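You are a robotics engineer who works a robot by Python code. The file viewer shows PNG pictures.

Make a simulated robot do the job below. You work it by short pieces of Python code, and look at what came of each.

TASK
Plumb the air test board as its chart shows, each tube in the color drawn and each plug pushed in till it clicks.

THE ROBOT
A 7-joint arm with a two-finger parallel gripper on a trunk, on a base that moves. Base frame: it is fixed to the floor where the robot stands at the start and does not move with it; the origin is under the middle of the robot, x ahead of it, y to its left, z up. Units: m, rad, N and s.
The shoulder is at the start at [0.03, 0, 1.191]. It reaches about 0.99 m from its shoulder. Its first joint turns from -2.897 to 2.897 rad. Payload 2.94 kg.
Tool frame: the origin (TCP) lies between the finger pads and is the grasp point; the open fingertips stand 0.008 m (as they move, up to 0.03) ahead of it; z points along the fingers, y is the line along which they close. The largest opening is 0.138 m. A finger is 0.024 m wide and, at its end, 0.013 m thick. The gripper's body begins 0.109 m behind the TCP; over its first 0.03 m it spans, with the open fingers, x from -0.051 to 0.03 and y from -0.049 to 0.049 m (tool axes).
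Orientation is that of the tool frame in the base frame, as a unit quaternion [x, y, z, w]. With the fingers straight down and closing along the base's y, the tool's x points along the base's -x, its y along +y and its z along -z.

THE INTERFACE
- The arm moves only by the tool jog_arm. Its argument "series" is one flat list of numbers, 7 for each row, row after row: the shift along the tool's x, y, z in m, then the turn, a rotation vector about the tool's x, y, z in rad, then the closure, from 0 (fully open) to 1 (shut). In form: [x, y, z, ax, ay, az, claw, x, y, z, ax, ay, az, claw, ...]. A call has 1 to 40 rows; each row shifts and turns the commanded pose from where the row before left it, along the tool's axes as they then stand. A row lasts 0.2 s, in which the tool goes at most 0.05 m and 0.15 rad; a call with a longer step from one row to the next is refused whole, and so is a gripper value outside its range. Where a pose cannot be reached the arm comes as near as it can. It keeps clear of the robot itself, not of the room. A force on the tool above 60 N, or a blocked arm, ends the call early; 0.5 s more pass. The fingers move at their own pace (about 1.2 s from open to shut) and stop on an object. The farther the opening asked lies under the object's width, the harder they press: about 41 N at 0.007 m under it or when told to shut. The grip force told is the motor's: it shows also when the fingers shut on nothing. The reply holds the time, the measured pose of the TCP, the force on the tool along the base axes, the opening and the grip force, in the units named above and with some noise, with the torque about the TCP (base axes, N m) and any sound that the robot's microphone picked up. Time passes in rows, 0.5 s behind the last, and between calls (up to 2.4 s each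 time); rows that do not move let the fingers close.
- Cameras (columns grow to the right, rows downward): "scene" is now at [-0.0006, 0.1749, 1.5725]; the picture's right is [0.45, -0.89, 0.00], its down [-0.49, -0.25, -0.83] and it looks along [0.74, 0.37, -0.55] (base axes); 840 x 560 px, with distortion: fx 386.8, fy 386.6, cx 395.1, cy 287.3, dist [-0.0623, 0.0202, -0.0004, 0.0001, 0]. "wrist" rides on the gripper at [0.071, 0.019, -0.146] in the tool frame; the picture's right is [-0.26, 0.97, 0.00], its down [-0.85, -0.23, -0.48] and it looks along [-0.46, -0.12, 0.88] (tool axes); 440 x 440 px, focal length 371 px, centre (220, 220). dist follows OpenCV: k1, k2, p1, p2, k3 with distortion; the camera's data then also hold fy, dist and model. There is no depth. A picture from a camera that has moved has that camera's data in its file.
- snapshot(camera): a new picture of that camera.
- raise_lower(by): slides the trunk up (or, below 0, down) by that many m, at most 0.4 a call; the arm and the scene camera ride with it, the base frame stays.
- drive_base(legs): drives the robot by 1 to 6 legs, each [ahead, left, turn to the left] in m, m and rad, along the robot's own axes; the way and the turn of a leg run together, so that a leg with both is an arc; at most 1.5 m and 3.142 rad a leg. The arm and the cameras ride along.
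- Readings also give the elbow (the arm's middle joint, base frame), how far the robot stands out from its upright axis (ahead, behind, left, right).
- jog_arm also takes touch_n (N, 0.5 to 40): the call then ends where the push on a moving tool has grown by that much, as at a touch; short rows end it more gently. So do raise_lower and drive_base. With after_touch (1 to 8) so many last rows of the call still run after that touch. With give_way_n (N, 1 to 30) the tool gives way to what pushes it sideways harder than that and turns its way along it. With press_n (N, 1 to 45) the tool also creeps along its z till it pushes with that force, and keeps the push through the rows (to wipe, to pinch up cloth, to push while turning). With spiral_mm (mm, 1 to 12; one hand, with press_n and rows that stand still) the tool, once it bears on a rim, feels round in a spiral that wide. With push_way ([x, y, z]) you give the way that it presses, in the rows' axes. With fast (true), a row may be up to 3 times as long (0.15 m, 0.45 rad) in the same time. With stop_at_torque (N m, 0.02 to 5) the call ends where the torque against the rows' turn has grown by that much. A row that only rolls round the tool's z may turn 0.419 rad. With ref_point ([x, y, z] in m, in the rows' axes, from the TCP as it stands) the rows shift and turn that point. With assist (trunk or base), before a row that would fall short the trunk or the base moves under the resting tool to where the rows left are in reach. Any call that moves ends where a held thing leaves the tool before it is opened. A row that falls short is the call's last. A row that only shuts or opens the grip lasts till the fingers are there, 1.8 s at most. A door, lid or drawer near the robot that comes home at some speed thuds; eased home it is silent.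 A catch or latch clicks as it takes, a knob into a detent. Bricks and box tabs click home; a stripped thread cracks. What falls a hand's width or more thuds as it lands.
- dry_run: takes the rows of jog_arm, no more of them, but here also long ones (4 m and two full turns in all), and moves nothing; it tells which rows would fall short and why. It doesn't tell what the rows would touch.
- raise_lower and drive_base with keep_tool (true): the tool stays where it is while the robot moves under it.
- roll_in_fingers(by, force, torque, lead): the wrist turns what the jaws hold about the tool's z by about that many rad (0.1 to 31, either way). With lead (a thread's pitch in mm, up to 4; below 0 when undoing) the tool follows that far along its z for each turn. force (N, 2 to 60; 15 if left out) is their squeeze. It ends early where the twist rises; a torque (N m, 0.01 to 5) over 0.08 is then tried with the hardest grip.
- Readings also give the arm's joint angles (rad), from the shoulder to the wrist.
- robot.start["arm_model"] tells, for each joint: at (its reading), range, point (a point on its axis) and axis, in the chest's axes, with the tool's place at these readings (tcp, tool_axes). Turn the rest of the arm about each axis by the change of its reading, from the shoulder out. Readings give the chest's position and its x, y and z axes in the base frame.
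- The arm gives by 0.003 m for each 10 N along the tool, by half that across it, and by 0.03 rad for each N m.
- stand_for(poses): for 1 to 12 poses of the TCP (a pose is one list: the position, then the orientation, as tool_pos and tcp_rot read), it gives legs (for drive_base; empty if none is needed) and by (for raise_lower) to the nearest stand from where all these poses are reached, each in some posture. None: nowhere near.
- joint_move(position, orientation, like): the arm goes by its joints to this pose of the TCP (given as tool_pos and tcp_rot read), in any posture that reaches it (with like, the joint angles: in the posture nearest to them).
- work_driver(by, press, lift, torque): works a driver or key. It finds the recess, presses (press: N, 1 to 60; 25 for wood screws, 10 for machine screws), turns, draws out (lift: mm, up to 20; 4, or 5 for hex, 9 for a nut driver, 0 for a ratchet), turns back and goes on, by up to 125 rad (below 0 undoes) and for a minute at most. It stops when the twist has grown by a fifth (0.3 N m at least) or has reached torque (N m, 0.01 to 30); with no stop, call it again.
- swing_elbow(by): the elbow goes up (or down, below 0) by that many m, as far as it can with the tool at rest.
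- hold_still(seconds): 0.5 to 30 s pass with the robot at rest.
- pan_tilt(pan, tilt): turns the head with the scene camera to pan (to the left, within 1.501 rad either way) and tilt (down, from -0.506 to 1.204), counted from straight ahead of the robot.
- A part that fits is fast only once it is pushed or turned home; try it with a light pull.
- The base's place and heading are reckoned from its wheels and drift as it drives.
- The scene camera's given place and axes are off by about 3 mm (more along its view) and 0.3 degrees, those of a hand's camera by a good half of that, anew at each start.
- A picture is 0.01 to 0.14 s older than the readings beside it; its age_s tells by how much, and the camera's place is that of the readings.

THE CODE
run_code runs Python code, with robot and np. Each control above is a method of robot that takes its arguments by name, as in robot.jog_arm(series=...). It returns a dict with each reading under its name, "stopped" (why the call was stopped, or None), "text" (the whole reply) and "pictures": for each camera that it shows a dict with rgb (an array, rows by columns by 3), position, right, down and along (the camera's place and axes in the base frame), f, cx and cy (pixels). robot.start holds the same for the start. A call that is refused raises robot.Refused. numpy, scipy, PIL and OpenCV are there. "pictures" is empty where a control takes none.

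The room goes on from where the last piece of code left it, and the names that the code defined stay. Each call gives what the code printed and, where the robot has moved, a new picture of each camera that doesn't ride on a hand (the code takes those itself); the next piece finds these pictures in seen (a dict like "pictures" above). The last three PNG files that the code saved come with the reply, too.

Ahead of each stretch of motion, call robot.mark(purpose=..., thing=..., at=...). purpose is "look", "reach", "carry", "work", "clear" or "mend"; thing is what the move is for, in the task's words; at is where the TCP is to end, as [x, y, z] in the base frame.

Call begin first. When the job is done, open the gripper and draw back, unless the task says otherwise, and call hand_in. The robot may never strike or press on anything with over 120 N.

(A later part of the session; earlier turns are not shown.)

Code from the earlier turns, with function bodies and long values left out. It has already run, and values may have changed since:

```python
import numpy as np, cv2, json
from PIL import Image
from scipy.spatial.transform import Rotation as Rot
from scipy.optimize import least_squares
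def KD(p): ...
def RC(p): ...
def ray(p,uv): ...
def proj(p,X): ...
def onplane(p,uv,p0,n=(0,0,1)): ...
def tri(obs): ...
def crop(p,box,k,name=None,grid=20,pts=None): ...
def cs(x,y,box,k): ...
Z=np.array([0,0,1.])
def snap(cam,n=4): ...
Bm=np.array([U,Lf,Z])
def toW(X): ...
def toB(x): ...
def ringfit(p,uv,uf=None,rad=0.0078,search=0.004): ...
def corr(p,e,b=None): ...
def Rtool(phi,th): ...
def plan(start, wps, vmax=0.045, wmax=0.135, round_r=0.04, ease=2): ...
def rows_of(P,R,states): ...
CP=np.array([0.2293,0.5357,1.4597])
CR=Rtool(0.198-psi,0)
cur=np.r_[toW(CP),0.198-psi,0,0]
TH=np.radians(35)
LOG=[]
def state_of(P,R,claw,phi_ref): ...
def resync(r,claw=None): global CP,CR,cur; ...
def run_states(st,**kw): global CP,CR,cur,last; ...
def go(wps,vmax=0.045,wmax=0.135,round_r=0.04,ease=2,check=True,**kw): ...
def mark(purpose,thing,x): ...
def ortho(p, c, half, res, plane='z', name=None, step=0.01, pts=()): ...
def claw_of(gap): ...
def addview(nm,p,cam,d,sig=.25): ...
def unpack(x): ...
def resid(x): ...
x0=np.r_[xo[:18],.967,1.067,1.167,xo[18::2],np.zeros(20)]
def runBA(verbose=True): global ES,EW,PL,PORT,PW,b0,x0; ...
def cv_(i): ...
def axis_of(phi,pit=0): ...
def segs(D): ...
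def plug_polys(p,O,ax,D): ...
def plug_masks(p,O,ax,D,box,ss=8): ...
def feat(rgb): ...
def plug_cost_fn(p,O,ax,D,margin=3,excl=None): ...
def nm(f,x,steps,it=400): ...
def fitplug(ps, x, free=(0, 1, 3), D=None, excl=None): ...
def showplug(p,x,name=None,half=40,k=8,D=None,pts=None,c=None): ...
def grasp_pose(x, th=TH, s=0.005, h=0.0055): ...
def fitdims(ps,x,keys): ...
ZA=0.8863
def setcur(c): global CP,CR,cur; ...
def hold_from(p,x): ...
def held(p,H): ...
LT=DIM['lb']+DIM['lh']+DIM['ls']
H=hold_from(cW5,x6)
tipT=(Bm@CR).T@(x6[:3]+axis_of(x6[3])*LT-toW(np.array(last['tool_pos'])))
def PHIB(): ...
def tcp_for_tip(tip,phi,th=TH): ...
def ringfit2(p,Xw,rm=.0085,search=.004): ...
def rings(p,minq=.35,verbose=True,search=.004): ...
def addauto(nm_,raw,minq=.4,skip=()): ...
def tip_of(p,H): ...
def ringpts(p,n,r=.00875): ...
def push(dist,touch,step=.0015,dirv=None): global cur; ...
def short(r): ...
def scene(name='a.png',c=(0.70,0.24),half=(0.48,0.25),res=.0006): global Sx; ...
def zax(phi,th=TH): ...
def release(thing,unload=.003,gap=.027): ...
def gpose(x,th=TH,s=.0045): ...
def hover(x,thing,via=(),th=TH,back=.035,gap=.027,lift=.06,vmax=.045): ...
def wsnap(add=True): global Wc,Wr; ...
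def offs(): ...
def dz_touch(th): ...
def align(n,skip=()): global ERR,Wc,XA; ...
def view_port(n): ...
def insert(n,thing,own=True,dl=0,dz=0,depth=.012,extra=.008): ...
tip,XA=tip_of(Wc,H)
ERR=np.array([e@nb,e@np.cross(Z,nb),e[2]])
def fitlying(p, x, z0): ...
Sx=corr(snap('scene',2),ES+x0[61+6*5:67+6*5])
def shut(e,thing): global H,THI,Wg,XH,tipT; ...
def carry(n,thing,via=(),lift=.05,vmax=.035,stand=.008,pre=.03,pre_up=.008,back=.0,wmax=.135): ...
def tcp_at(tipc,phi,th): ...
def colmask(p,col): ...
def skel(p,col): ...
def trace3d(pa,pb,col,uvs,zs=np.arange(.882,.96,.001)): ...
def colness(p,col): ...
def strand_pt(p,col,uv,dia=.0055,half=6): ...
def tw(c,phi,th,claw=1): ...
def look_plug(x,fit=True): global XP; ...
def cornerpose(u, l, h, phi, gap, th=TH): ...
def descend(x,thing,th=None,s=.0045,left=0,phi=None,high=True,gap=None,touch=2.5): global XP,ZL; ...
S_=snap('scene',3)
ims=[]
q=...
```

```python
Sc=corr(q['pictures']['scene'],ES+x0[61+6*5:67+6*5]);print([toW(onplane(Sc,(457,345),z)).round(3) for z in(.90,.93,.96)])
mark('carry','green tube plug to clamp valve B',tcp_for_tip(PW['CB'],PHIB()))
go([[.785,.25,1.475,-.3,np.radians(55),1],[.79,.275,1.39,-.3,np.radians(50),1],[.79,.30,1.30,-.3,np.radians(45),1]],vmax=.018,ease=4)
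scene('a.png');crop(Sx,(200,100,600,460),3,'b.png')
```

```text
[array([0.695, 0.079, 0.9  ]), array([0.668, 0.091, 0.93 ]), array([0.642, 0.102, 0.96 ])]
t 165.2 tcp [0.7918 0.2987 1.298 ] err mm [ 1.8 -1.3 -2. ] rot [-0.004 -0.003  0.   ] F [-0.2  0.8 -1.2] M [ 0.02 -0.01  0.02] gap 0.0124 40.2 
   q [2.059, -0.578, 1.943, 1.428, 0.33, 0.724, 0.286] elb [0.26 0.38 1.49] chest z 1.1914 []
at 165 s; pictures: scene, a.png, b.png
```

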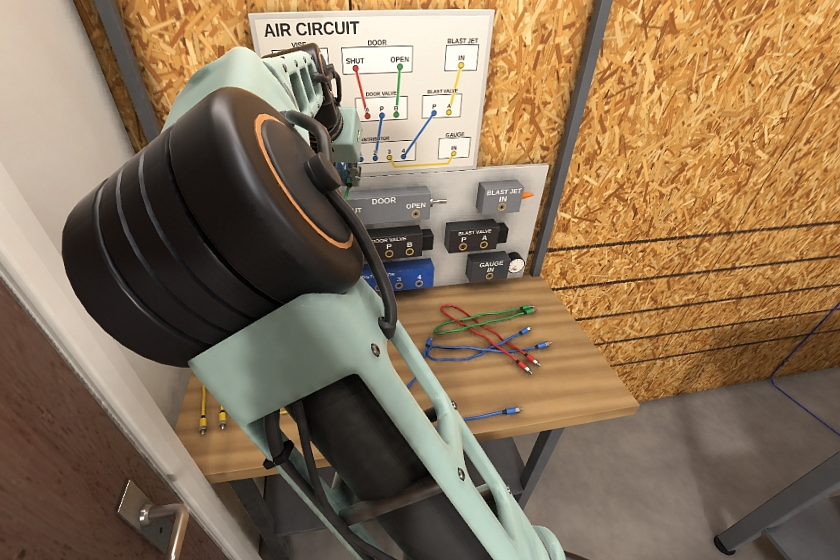

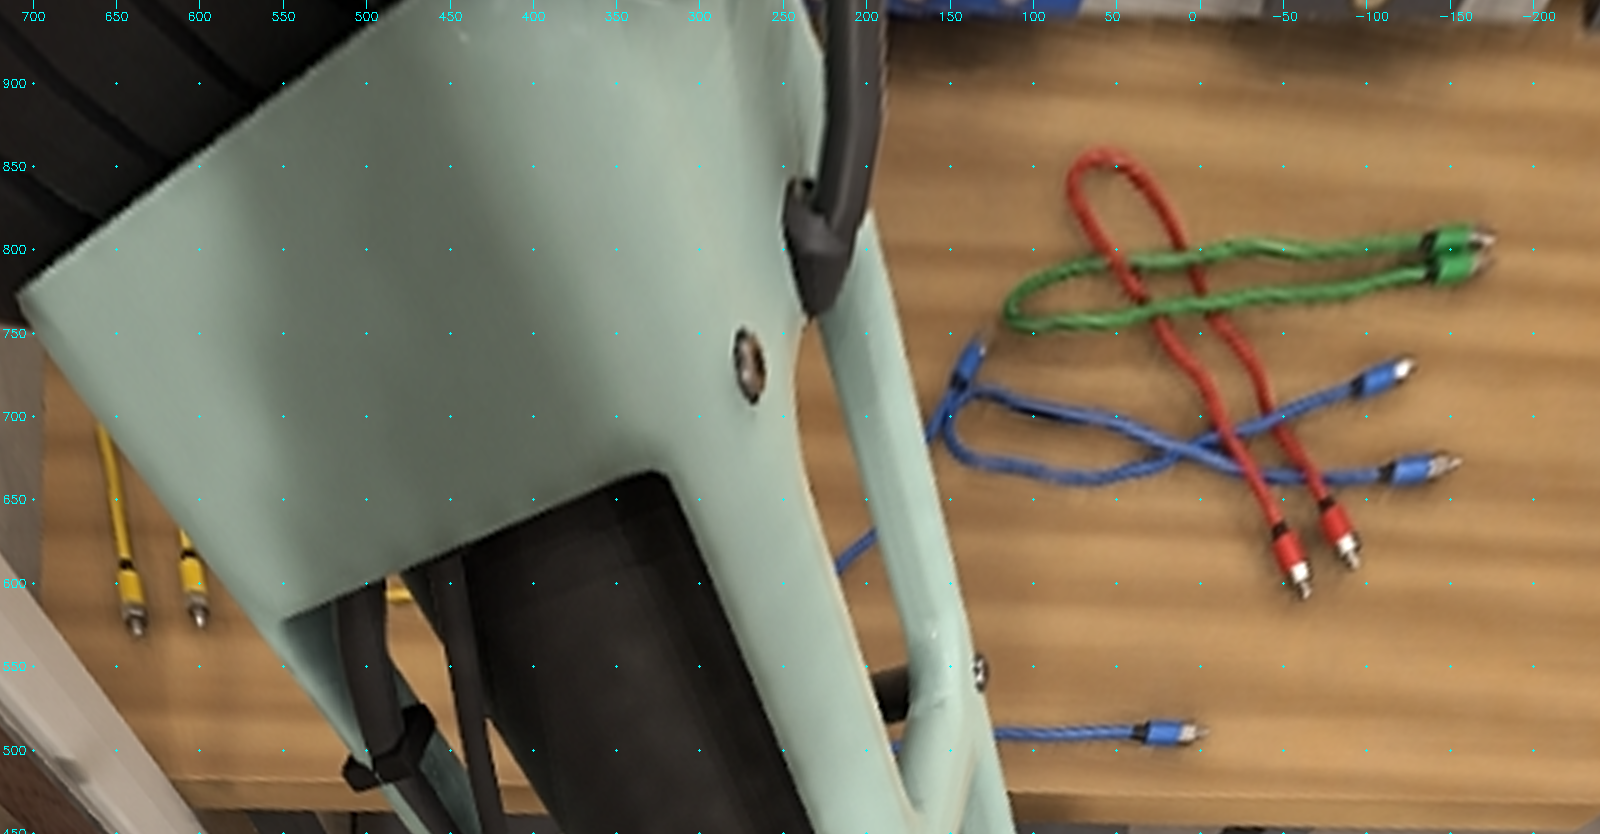

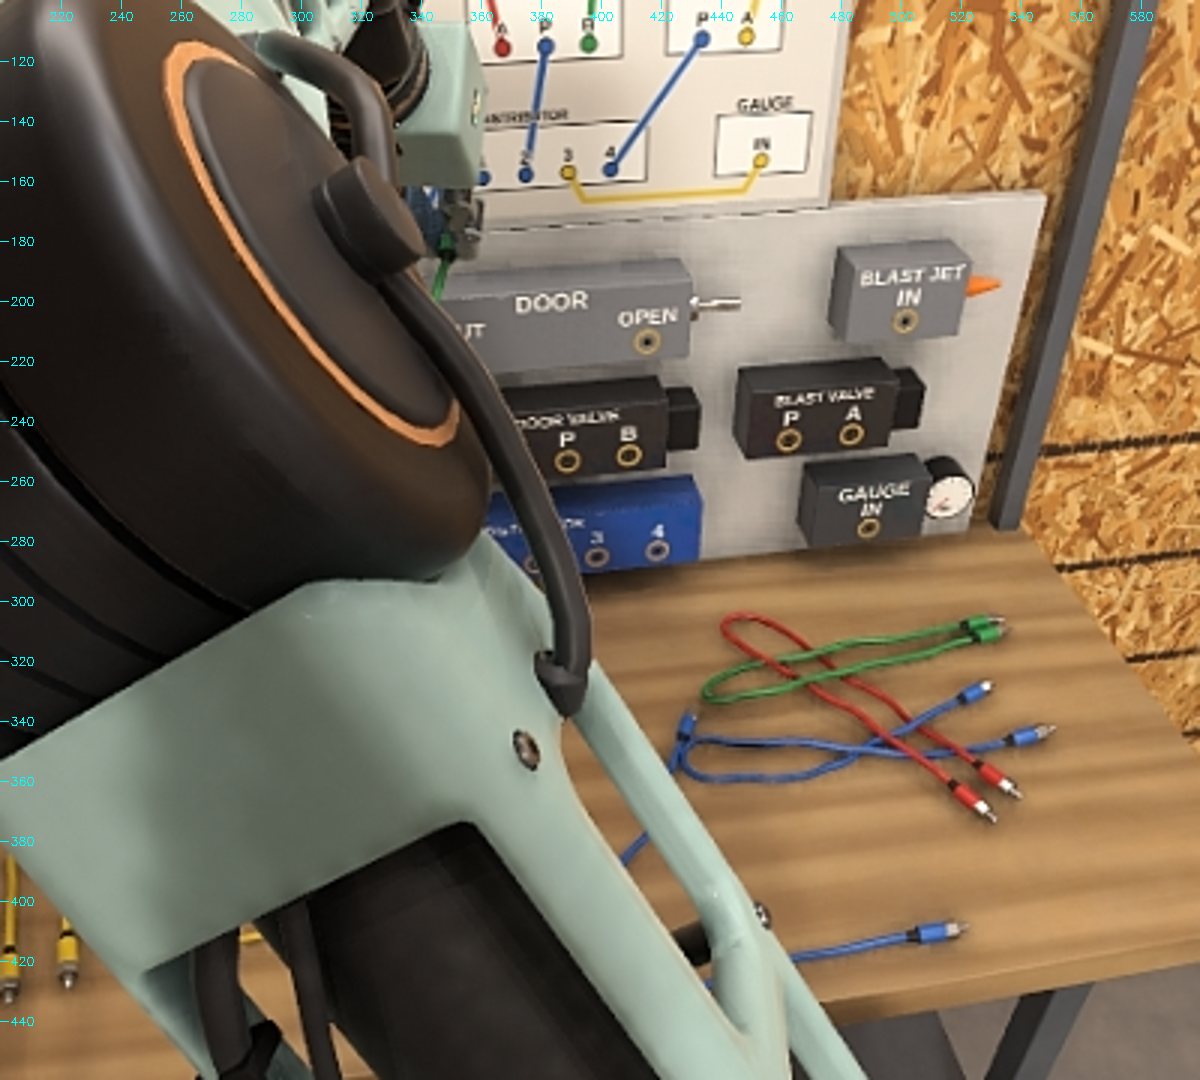

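```python
carry('CB','green tube plug to clamp valve B',lift=0,via=[[.79,.335,1.2,-.25,np.radians(40)],[.80,.355,1.10,-.1,TH]],vmax=.022,pre=.025)
scene('c.png')
```

```text
t 169.0 tcp [0.8603 0.3936 1.0625] err mm [ 2.5 -2.6 -2.6] rot [-0.003 -0.001 -0.   ] F [-0.6 -0.3 -0.1] M [ 0.04 -0.01  0.01] gap 0.0124 40.9 
   q [2.323, -0.984, 2.217, 1.276, 0.885, 0.639, -0.182] elb [0.36 0.42 1.37] chest z 1.1907 []
   ring CB d(l,z) mm [0.9 0.5] q 0.32 r 8.75 w 4.26
   ring DA d(l,z) mm [ 0.6 -0.1] q 0.99 r 8.84 w 4.80
   ring RO d(l,z) mm [1.5 0.4] q 0.39 r 8.74 w 4.43
   ring D1 d(l,z) mm [ 0.8 -0.4] q 0.38 r 9.12 w 3.62
   ring D2 d(l,z) mm [ 0.8 -0.3] q 0.64 r 8.86 w 4.09
rms 0.32 ew [-0.0005 -0.      0.0025 -0.0007  0.003  -0.0003] 
plane [ 0.9043  0.0166 -0.0009] [0.0009 0.0018 0.0019] rows [0.9342 1.0394 1.1443] [0.0015 0.0015 0.0014]
   own ring d(l,z) [0.1 0.2] q 0.32 r 8.75
   port-tip (ahead,left,up) mm [ 6.4 -0.5  1.8] yaw,pitch [-0.002  0.001] | refit in hand d [ 0.  -0.2 -0.4] 0.013 cost 0.62
at 169 s; pictures: scene, b.png, a.png, c.png
```

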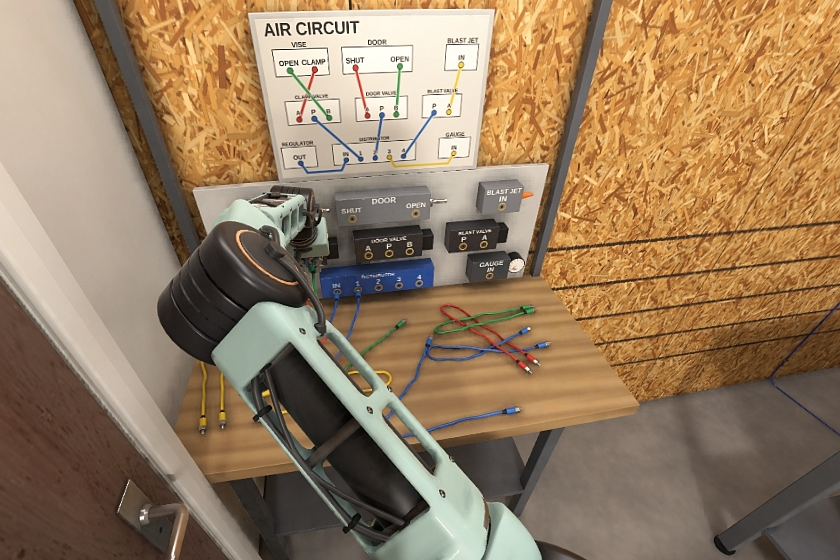

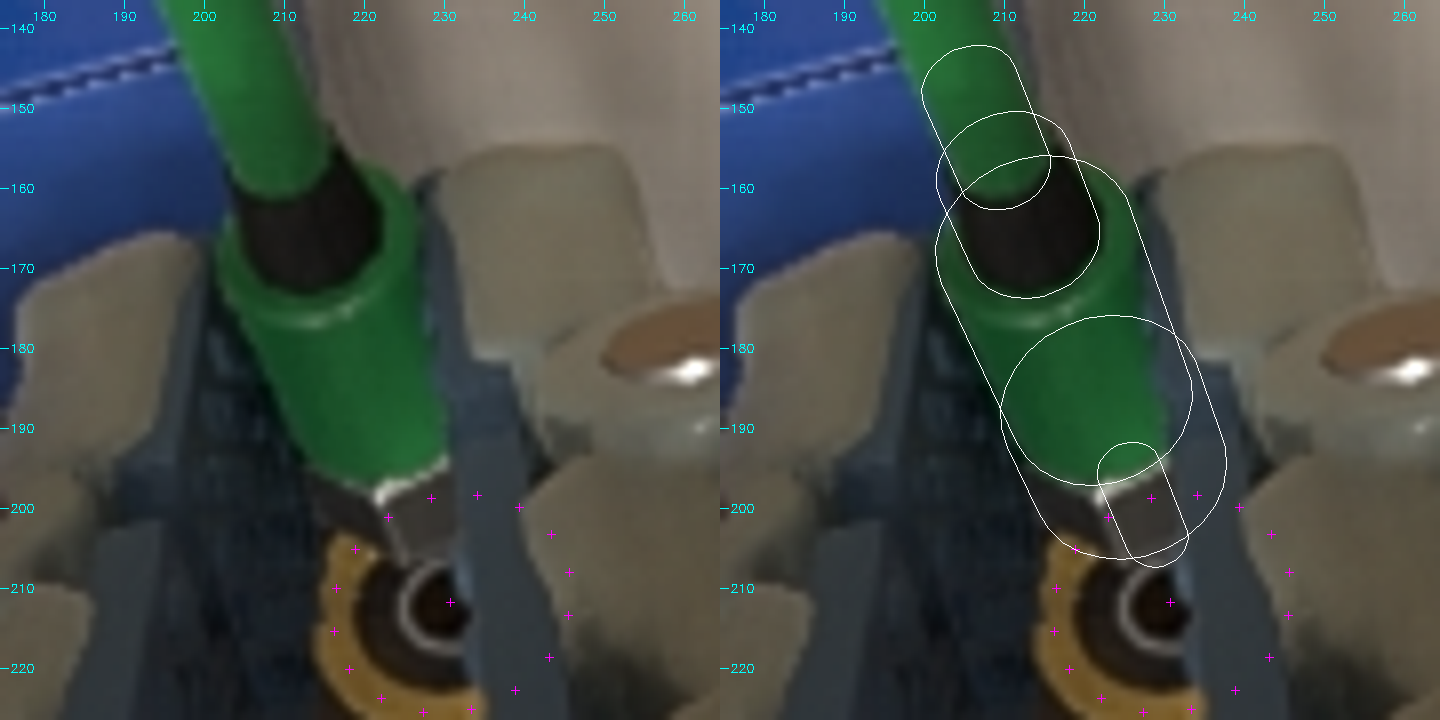

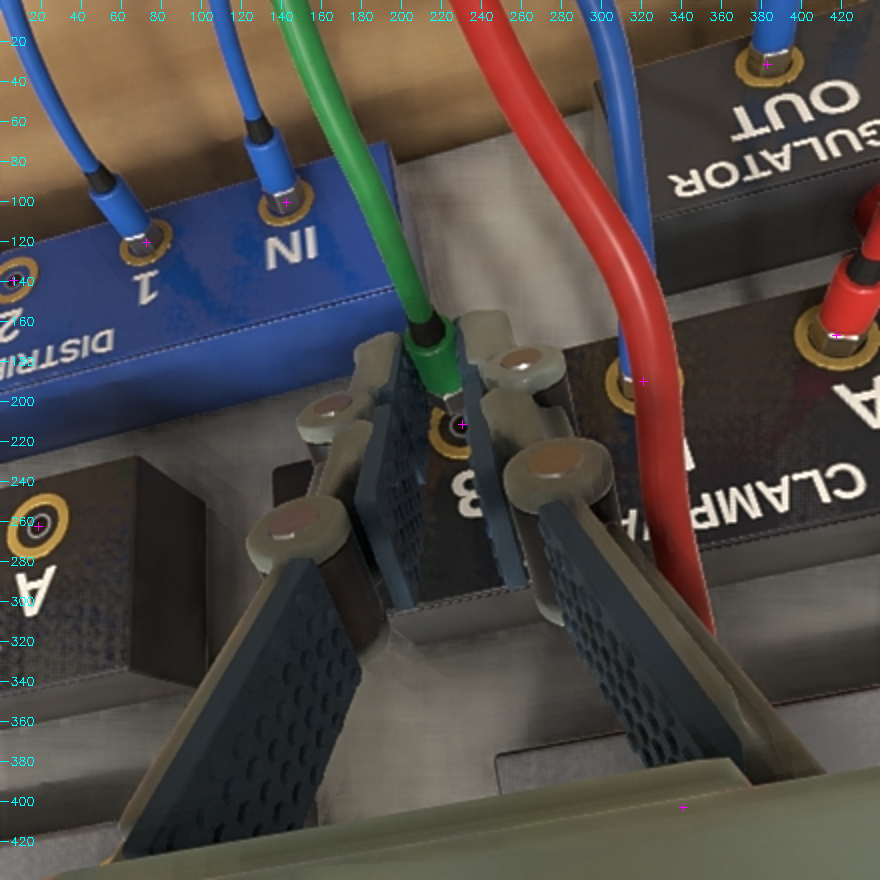

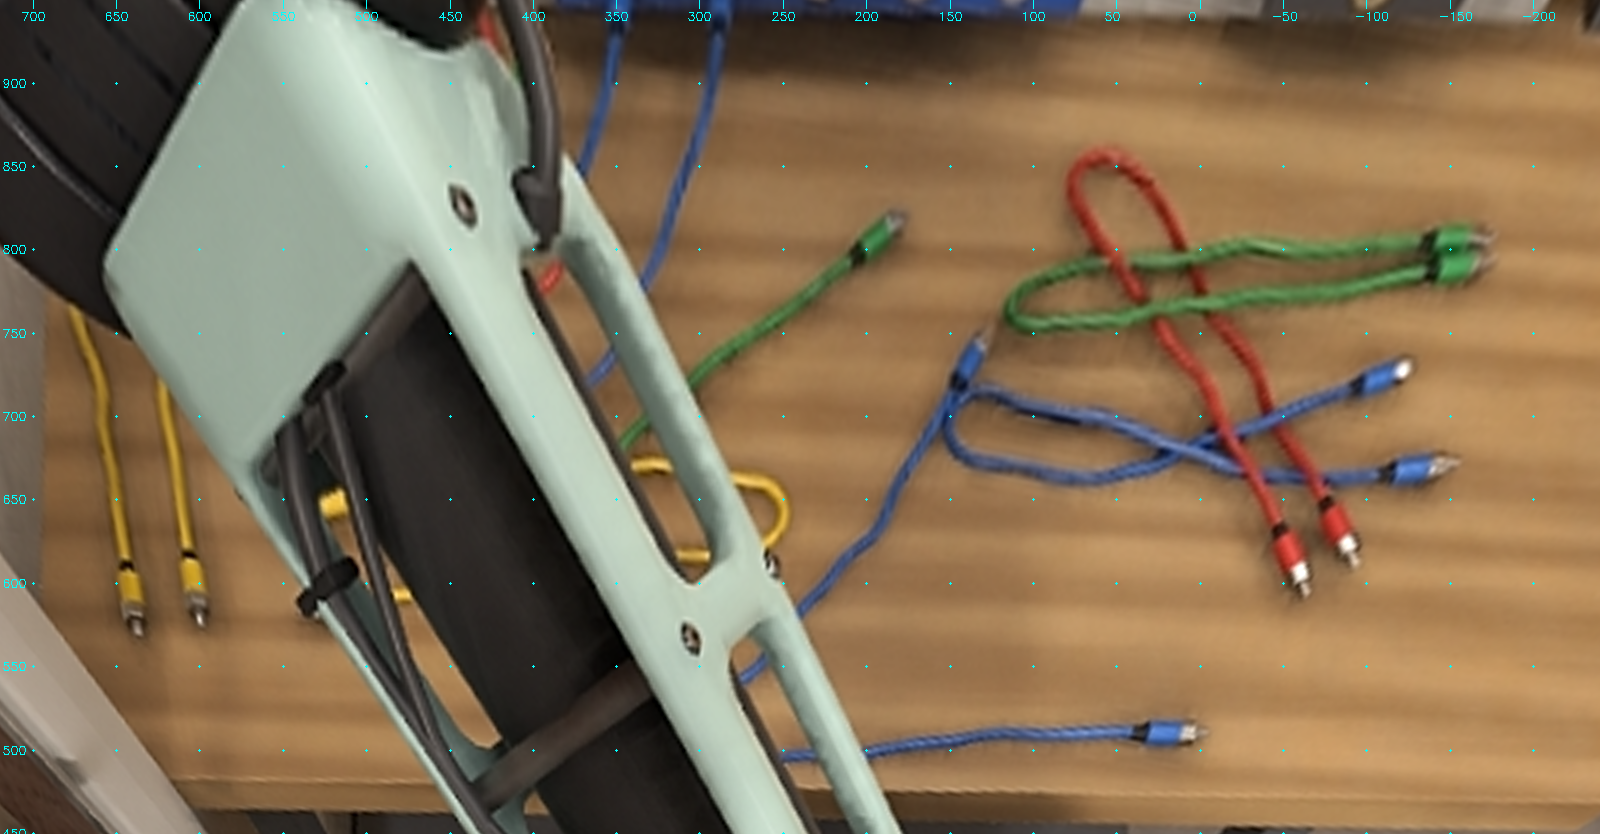

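```python
dzc=Wg['position'][2]-XH[2];print(dzc)
def renorm(n,ref=.1045):
    global ERR,XA
    H['O']=H['O']*ref/(Wg['position'][2]-XH[2])
    tip,XA=tip_of(Wc,H);nb=axis_of(PHIB());e=PW[n]-tip;ERR=np.array([e@nb,e@np.cross(Z,nb),e[2]]);print('   ERR',ERR*1e3)
renorm('CB')
ok=insert('CB','green plug in clamp valve B');print(ok)
scene()
```

```text
0.10260489654186278
   ERR [ 3.7352 -0.1554  3.6417]
   correcting (left,up) mm [-0.1  3.2]
t 171.0 tcp [0.8683 0.3945 1.0662] err mm [ 0.7 -1.4 -2.1] rot [-0.003 -0.001 -0.   ] F [ 0.2 -1.5 -0.3] M [ 0.    0.01 -0.01] gap 0.0124 40.7 
   q [2.339, -1.0, 2.211, 1.232, 0.881, 0.665, -0.166] elb [0.37 0.42 1.37] chest z 1.1907 []
   depth mm 4.2
t 173.2 tcp [0.879  0.3931 1.0636] err mm [-2.5 -2.6 -4.7] rot [-0.002  0.015 -0.003] F [-10.5  -1.2  -1.4] M [ 0.02  0.27 -0.02] gap 0.0124 40.8 
   q [2.375, -1.038, 2.206, 1.152, 0.876, 0.714, -0.138] elb [0.38 0.41 1.36] chest z 1.1907 ['heard: snap']
   depth mm 15.0
t 174.3 tcp [0.8782 0.3935 1.0625] err mm [ 5.2 -2.3 -5.8] rot [-0.003 -0.008 -0.002] F [ 7.6 -0.7 -2.2] M [ 0.07 -0.11  0.04] gap 0.0124 40.7 
   q [2.358, -1.021, 2.211, 1.197, 0.888, 0.67, -0.159] elb [0.38 0.42 1.36] chest z 1.1916 ['mean force: [6.86, 1.45, -2.69]']
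   resynced [ 0.8782  0.3935  1.0625 -0.0194  0.6185  1.    ]
   pull 7.0 N, came back 0.8 mm
True
at 174 s; pictures: scene, b.png, a.png
```

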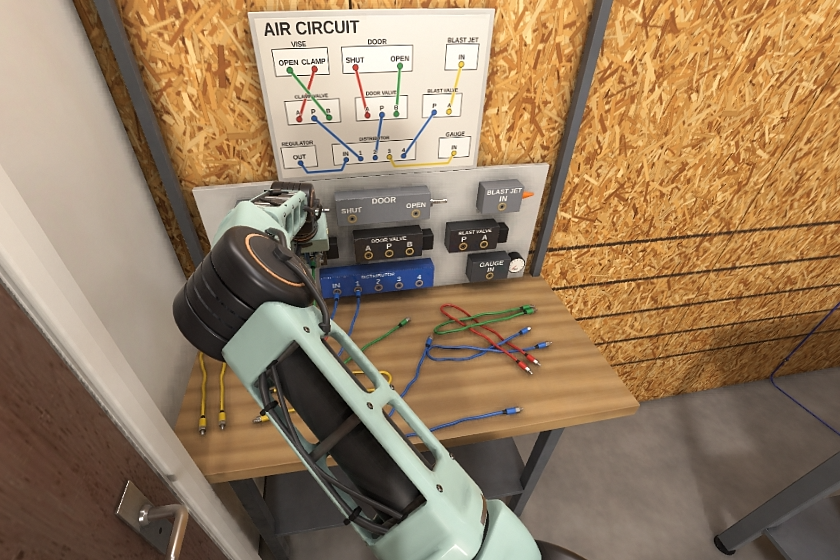

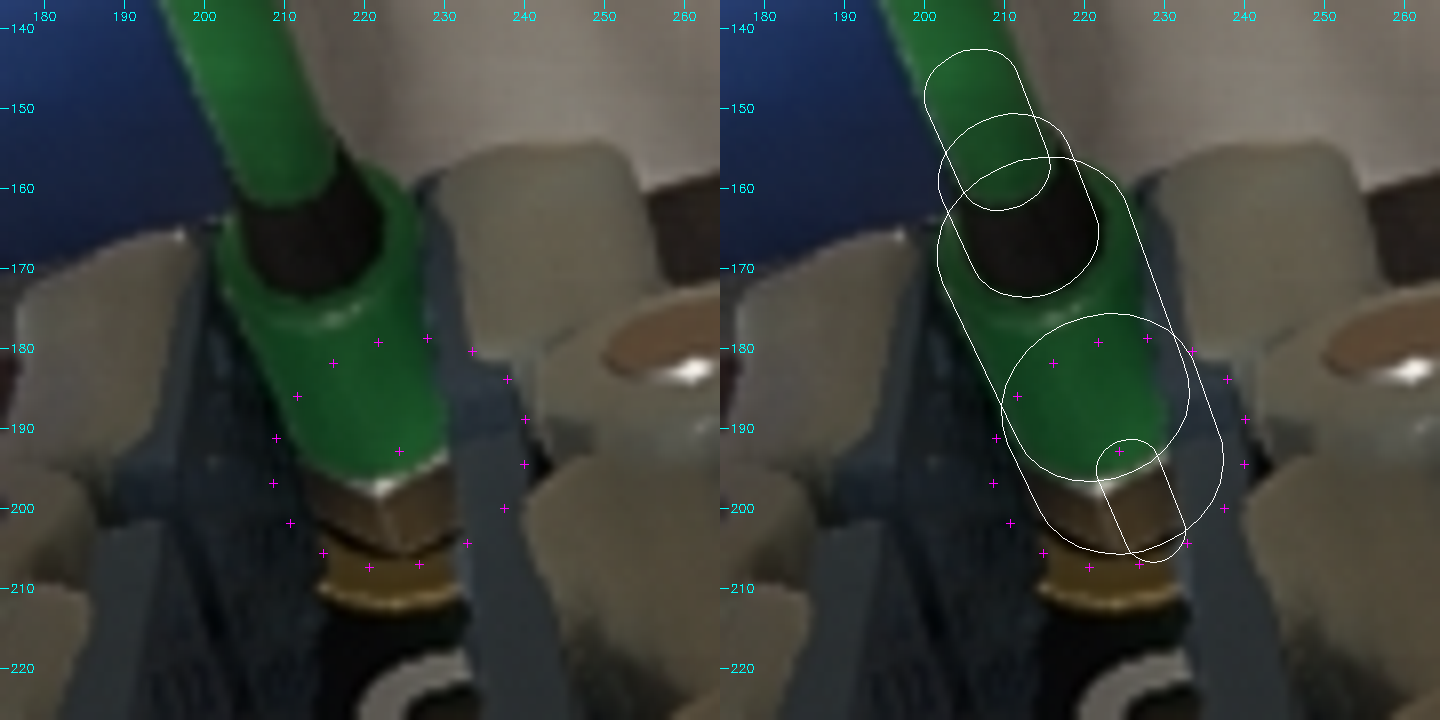

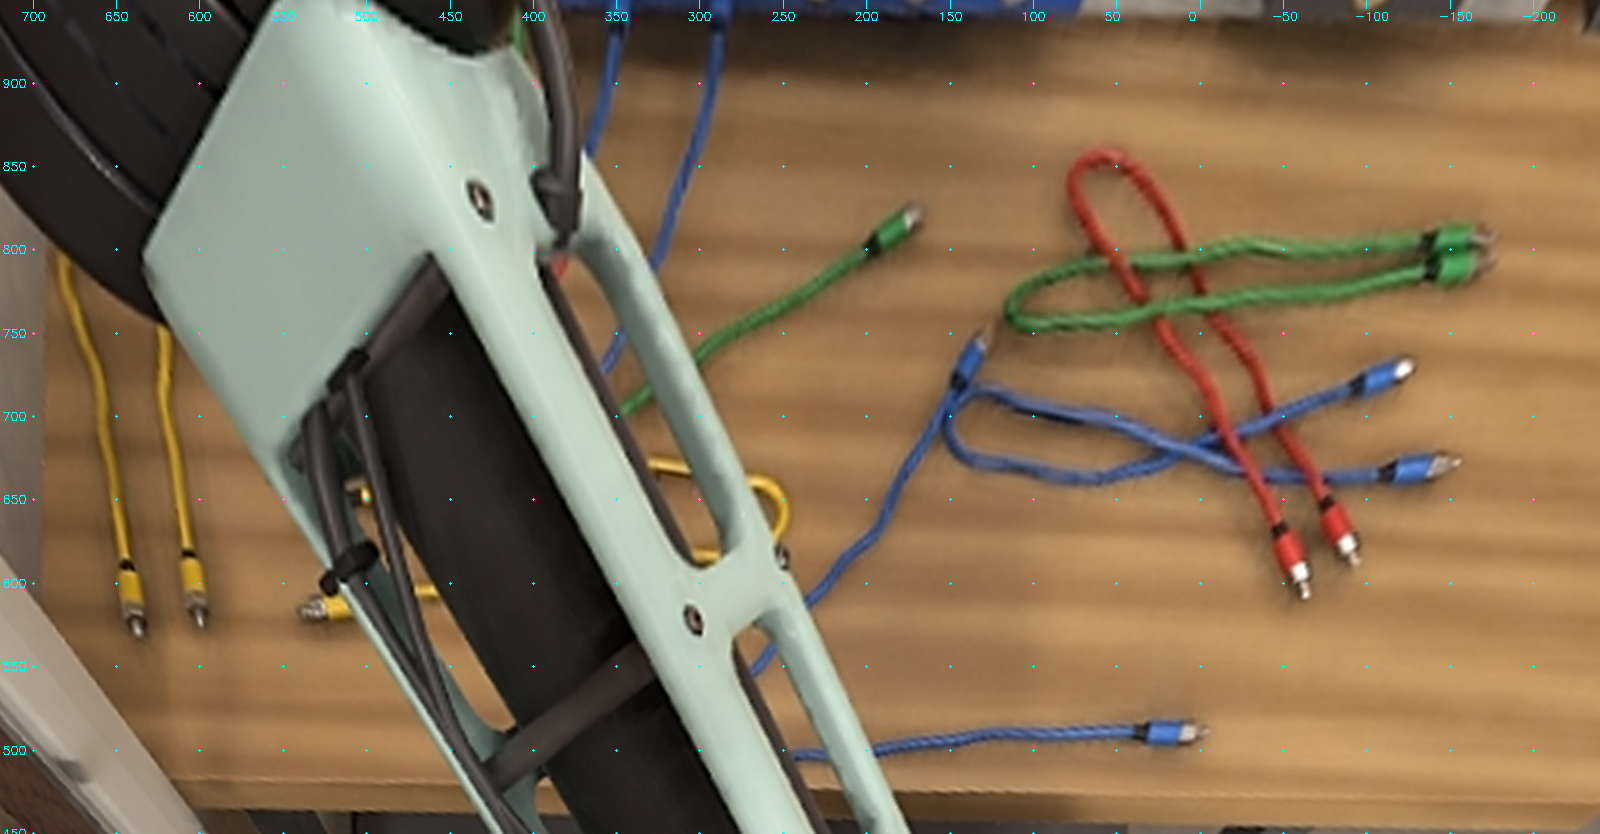

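```python
setcur(LOG[-1][0])
def run_states(st,**kw):
    global CP,CR,cur,last
    for i in range(0,len(st),40):
        part=st[i:i+40]
        r=robot.jog_arm(series=rows_of(CP,CR,part),**kw); last=r
        cur=part[-1].copy();CP=toB(cur[:3]);CR=Rtool(cur[3],cur[4])
        LOG.append((cur.copy(),r)); short(r)
        if r['stopped'] or np.linalg.norm(np.array(r['tool_pos'])-CP)>0.02:
            resync(r); break
    return r
AM=robot.start['arm_model'];QAT=np.array(AM['at']);QR=np.array(AM['range']);AP=np.array(AM['point']);AX=np.array(AM['axis']);AX/=np.linalg.norm(AX,axis=1)[:,None]
CHR=Rot.from_rotvec([0,0,.198]).as_matrix();CHP=np.array([.0509,.23,1.1912])
def fk(q):
    R=np.eye(3);t=np.zeros(3);pts=[]
    for i in range(7):
        pts.append(R@AP[i]+t)
        Ri=Rot.from_rotvec(AX[i]*(q[i]-QAT[i])).as_matrix();t=R@(AP[i]-Ri@AP[i])+t;R=R@Ri
    P=R@np.array(AM['tcp'])+t;Rt=R@np.array(AM['tool_axes']).T
    return CHR@P+CHP,CHR@Rt,toW(np.array(pts)@CHR.T+CHP)
def ik(s,q0,w=.02):
    P=toB(np.array(s[:3]));Rt=Rtool(s[3],s[4])
    def f(q):
        a,b,_=fk(q);return np.r_[(a-P)*30,Rot.from_matrix(b@Rt.T).as_rotvec()*10,(q-q0)*w]
    r=least_squares(f,np.clip(q0,QR[:,0]+1e-3,QR[:,1]-1e-3),bounds=(QR[:,0],QR[:,1]));return r.x,np.abs(r.fun[:6]).max()
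qn=np.array(last['joint angles']);print(toW(fk(qn)[0]),toW(last['tool_pos']))
for nm_,s_ in {'G1b':[.79,.21,.94,-.95,TH],'VO':[.88,.505,1.17,0,TH],'D2':[.88,.235,.96,0,TH],'D4':[.88,.125,.96,0,TH],'GI':[.88,-.074,.96,0,TH],'B3far':[.72,.14,.91,-.45,TH],'Y2':[.59,.50,.91,1.65,TH],'Y1':[.60,.605,.91,3.3,TH]}.items():
    for q0 in (qn,np.array([-.3,.9,-.2,1.3,0,.4,.3])):
        q,e=ik(s_,q0);print(nm_,q.round(2),'err %.3f'%e,'elbow',fk(q)[2][3].round(2),'wrist',fk(q)[2][5].round(2))
```

```text
[0.8758 0.3939 1.0639] [0.8782 0.3935 1.0625]
G1b [ 2.27 -1.36  1.92  1.41  0.9   0.76  0.7 ] err 0.000 elbow [0.38 0.46 1.26] wrist [0.7  0.34 1.16]
G1b [-0.68  1.08 -0.75  1.41  0.11  0.59  1.18] err 0.000 elbow [0.4  0.4  1.34] wrist [0.7  0.34 1.16]
VO [ 2.37 -1.1   2.09  0.67  0.77  1.06  0.21] err 0.000 elbow [0.39 0.42 1.34] wrist [0.72 0.51 1.39]
VO [-0.55  0.95 -0.25  0.67 -0.06  0.98  0.47] err 0.000 elbow [0.4  0.37 1.37] wrist [0.72 0.51 1.39]
D2 [ 2.73 -1.02  2.52  1.35  1.12  0.44 -0.74] err 0.000 elbow [0.43 0.32 1.36] wrist [0.72 0.24 1.18]
D2 [-0.06  0.92 -0.02  1.35 -0.04  0.26  0.08] err 0.000 elbow [0.43 0.23 1.38] wrist [0.72 0.24 1.18]
D4 [ 2.86 -1.07  2.42  1.32  1.35  0.59 -1.02] err 0.000 elbow [0.45 0.28 1.34] wrist [0.72 0.13 1.18]
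D4 [ 0.23  0.94  0.15  1.32 -0.05  0.28 -0.14] err 0.000 elbow [0.43 0.15 1.38] wrist [0.72 0.13 1.18]
GI [ 2.86 -1.47  1.74  1.33  2.01  1.06 -1.21] err 1.090 elbow [0.48 0.28 1.22] wrist [ 0.69 -0.01  1.18]
GI [ 0.56  1.13  0.27  0.96  0.09  0.53 -0.58] err 0.000 elbow [0.42 0.04 1.32] wrist [ 0.72 -0.07  1.18]
B3far [ 2.29 -1.24  1.99  1.95  1.94  0.6  -0.93] err 0.000 elbow [0.38 0.45 1.29] wrist [0.58 0.21 1.13]
B3far [-0.34  0.79 -0.42  1.95  0.15 -0.09  0.41] err 0.000 elbow [0.4  0.29 1.42] wrist [0.58 0.21 1.13]
Y2 [ 2.42 -0.9   2.57  1.8   1.42  1.04 -2.41] err 0.000 elbow [0.37 0.39 1.39] wrist [0.6  0.34 1.13]
Y2 [ 0.39  1.09  0.93  1.8  -0.4   0.48 -1.16] err 0.000 elbow [0.44 0.11 1.34] wrist [0.6  0.34 1.13]
Y1 [ 2.15 -1.47  1.93  0.91  1.3   1.87  3.  ] err 1.585 elbow [0.36 0.49 1.22] wrist [0.69 0.56 1.15]
Y1 [-1.    1.6  -1.49  0.88  1.57  2.01  3.  ] err 1.588 elbow [0.35 0.5  1.18] wrist [0.7  0.57 1.15]
at 174 s; pictures: none, as the robot has not moved
```

```python
release('green plug in clamp valve B',unload=.003,gap=.024)
XP=hover(np.array([.805,.193,ZA,-.95,0]),'green tube, second plug',gap=.027,lift=.06,via=[[.80,.30,1.10,-.45,TH]])
```

```text
t 175.2 tcp [0.877  0.3936 1.0646] err mm [ 1.1 -2.2 -3.7] rot [-0.001  0.001 -0.004] F [-0.1 -0.8  0.8] M [ 0.05 -0.03  0.07] gap 0.0241 0.1 
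   q [2.365, -1.025, 2.211, 1.182, 0.887, 0.688, -0.154] elb [0.38 0.41 1.36] chest z 1.1915 []
t 177.9 tcp [0.7936 0.2096 0.9359] err mm [ 1.9 -2.1 -3.4] rot [ 0.002 -0.    -0.002] F [-0.2 -0.3 -0.4] M [-0.   -0.01  0.01] gap 0.0263 0.2 
   q [2.295, -1.314, 1.988, 1.398, 0.796, 0.717, 0.756] elb [0.39 0.45 1.27] chest z 1.1894 []
plug [ 0.8088  0.1872  0.8863 -0.9907  0.    ] cost 0.42 moved mm [ 3.8 -5.8]
at 178 s; pictures: scene, b.png, a.png
```

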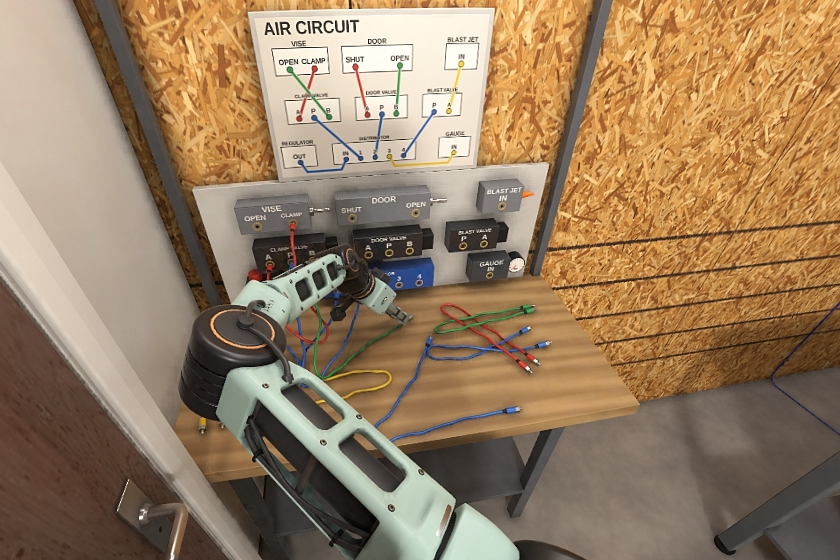

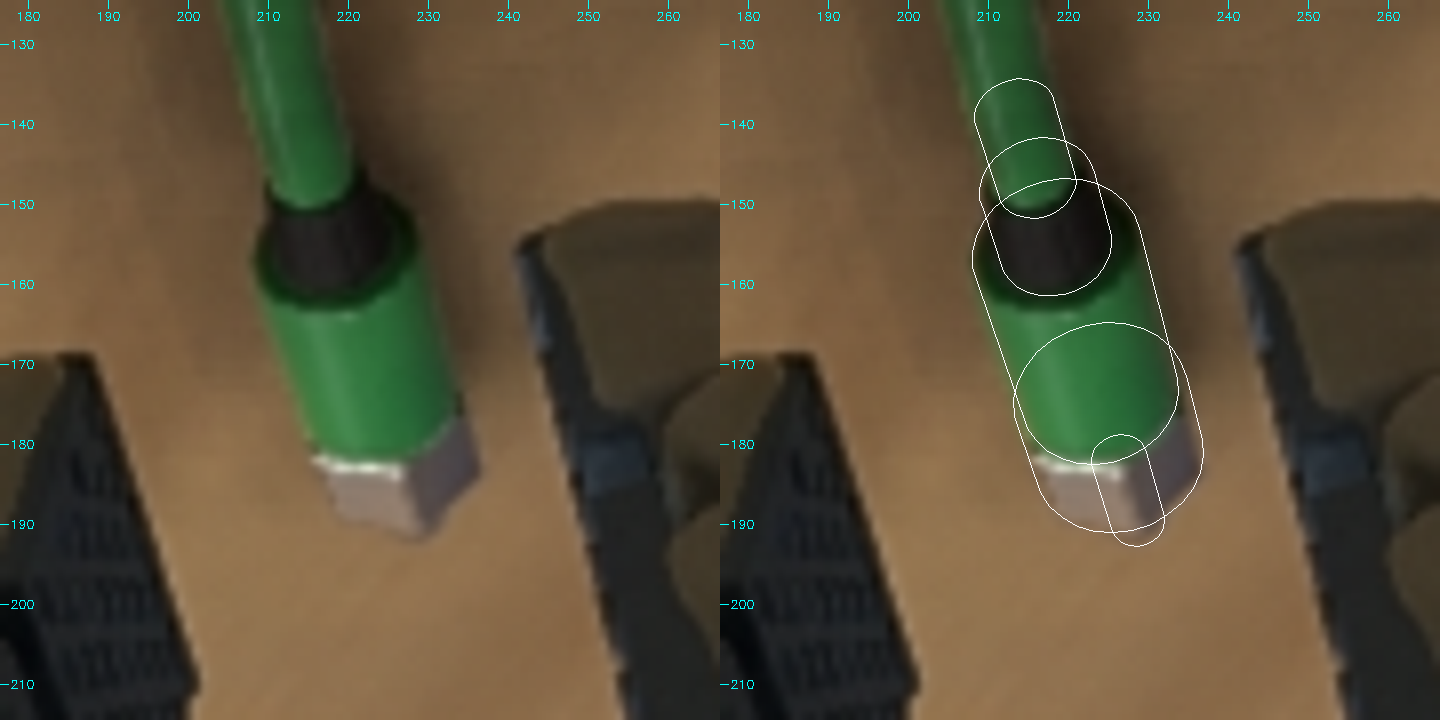

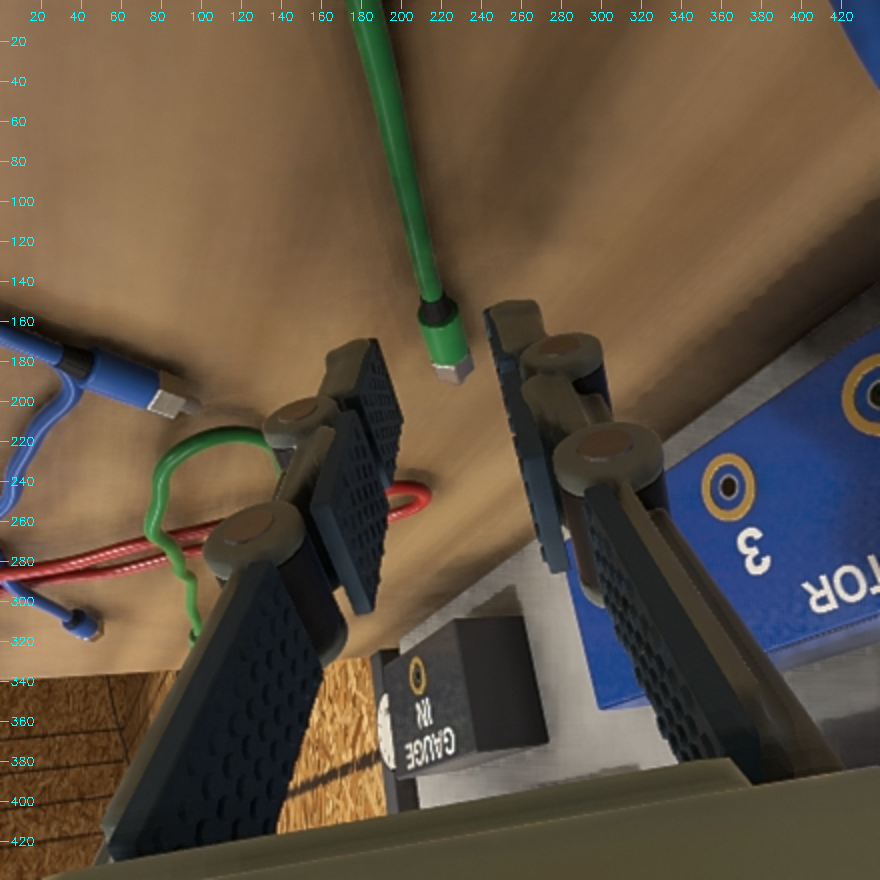

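```python
DZ35=.1037
def camh(th): return DZ35+(dz_touch(th)-dz_touch(TH))+(.145*np.cos(th)-.071*np.sin(th))-(.145*np.cos(TH)-.071*np.sin(TH))
def shut(e,thing):
    global H,tipT,XH,Wg,THI
    a=cur.copy();ax=axis_of(cur[3]);mv=abs(e[0])>.0015 or abs(e[1])>.0025
    a[:3]+=Z*.0003+(ax*e[0]+np.cross(Z,ax)*e[1] if mv else 0)
    b=a.copy();b[5]=1
    r=run_states(np.array([a,b,b] if mv else [b,b]))
    p=wsnap();Wg=p
    x=XP.copy();x[3]=cur[3]
    if abs(x[4])<.025: x[4]=0
    zn=p['position'][2]-camh(cur[4])+max(0,-x[4])*.028
    d=toW(p['position'])-x[:3];print('   z by camera %.4f, by touch %.4f'%(zn,x[2]));x[:3]+=d/d[2]*(zn-x[2])
    P=toW(np.array(r['tool_pos']));lf=np.cross(Z,ax);x[:3]+=lf*((P-x[:3])@lf)
    XH,c=fitplug([p],x,free=(0,1));H=hold_from(p,XH)
    xf,c2=fitplug([p],XH,free=(0,1,4))
    Rm=Bm@Rot.from_quat(r['tcp_rot']).as_matrix();THI=cur[4]-XH[4]
    tipT=Rm.T@(XH[:3]+axis_of(XH[3],XH[4])*LT-P);print('   held',XH,'cost %.2f'%c,'free pitch %.3f'%xf[4],'tip in tool',tipT)
    tipT[1]=0
    showplug(p,XH,'c.png',half=45)
    return 0.0105<r['finger_gap']<0.0145
ok,e=descend(XP,'green tube, second plug')
if ok and shut(e,'green tube, second plug'):
    carry('VO','green tube plug to vise OPEN',lift=.07,back=.02,via=[[.765,.30,1.13,-.45],[.76,.41,1.21,-.1],[.785,.50,1.205,0]])
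```

```text
t 181.6 tcp [0.8063 0.1895 0.9121] err mm [ 1.  -2.2  3. ] rot [0.002 0.002 0.004] F [0.2 0.5 0.6] M [0.04 0.01 0.02] gap 0.0263 0.0 
   q [2.381, -1.347, 2.046, 1.314, 0.733, 0.707, 0.836] elb [0.41 0.43 1.26] chest z 1.1894 ['stopped in row 13: the force on the tool changed by as much as was asked; the commanded pose now lies on the r']
   touch True plug axis z by touch 0.8876
   plug [ 0.8085  0.1878  0.8876 -0.997   0.021 ] cost 0.58 want shift (along,left) mm [-0.3  0.8] yaw diff -0.006
t 182.7 tcp [0.8069 0.1897 0.9121] err mm [ 2.5 -1.9 -3.7] rot [0.002 0.002 0.004] F [ 0.6  0.1 -0.1] M [-0.01  0.01 -0.01] gap 0.0126 41.2 
   q [2.381, -1.347, 2.046, 1.312, 0.733, 0.707, 0.836] elb [0.41 0.43 1.26] chest z 1.1894 []
   z by camera 0.8861, by touch 0.8876
   held [ 0.8086  0.1848  0.8861 -0.9907  0.    ] cost 0.83 free pitch 0.236 tip in tool [-0.0206 -0.0015  0.046 ]
t 187.0 tcp [0.8587 0.5073 1.1693] err mm [ 3.5 -0.2 -4.7] rot [-0.001  0.    -0.   ] F [-0.1  0.2 -0.7] M [-0.05 -0.06 -0.03] gap 0.0126 40.5 
   q [2.3, -1.009, 2.168, 0.827, 0.644, 0.986, 0.229] elb [0.36 0.43 1.37] chest z 1.1896 []
   ring VO d(l,z) mm [-0.4  0.3] q 0.33 r 8.77 w 3.44
   ring VC d(l,z) mm [-0.1  0.3] q 0.42 r 9.02 w 3.27
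   ring CA d(l,z) mm [-0.6  0.3] q 0.32 r 8.77 w 4.43
   ring CP d(l,z) mm [-0.6  0.1] q 0.44 r 8.75 w 4.80
   ring CB d(l,z) mm [0.2 0.5] q 0.33 r 8.88 w 4.47
   ring IN d(l,z) mm [0.1 0.5] q 0.31 r 8.91 w 3.62
rms 0.32 ew [-0.0005 -0.      0.0024 -0.0007  0.003  -0.0002] 
plane [ 0.9042  0.0168 -0.0009] [0.0009 0.0018 0.0019] rows [0.9342 1.0394 1.1443] [0.0015 0.0015 0.0014]
   own ring d(l,z) [-0.  0.] q 0.33 r 8.77
   port-tip (ahead,left,up) mm [5.9 0.1 0.2] yaw,pitch [-0.003  0.001] | refit in hand d [ 0.   0.  -0.9] 0.037 cost 0.57
at 188 s; pictures: scene, c.png, b.png, a.png
```

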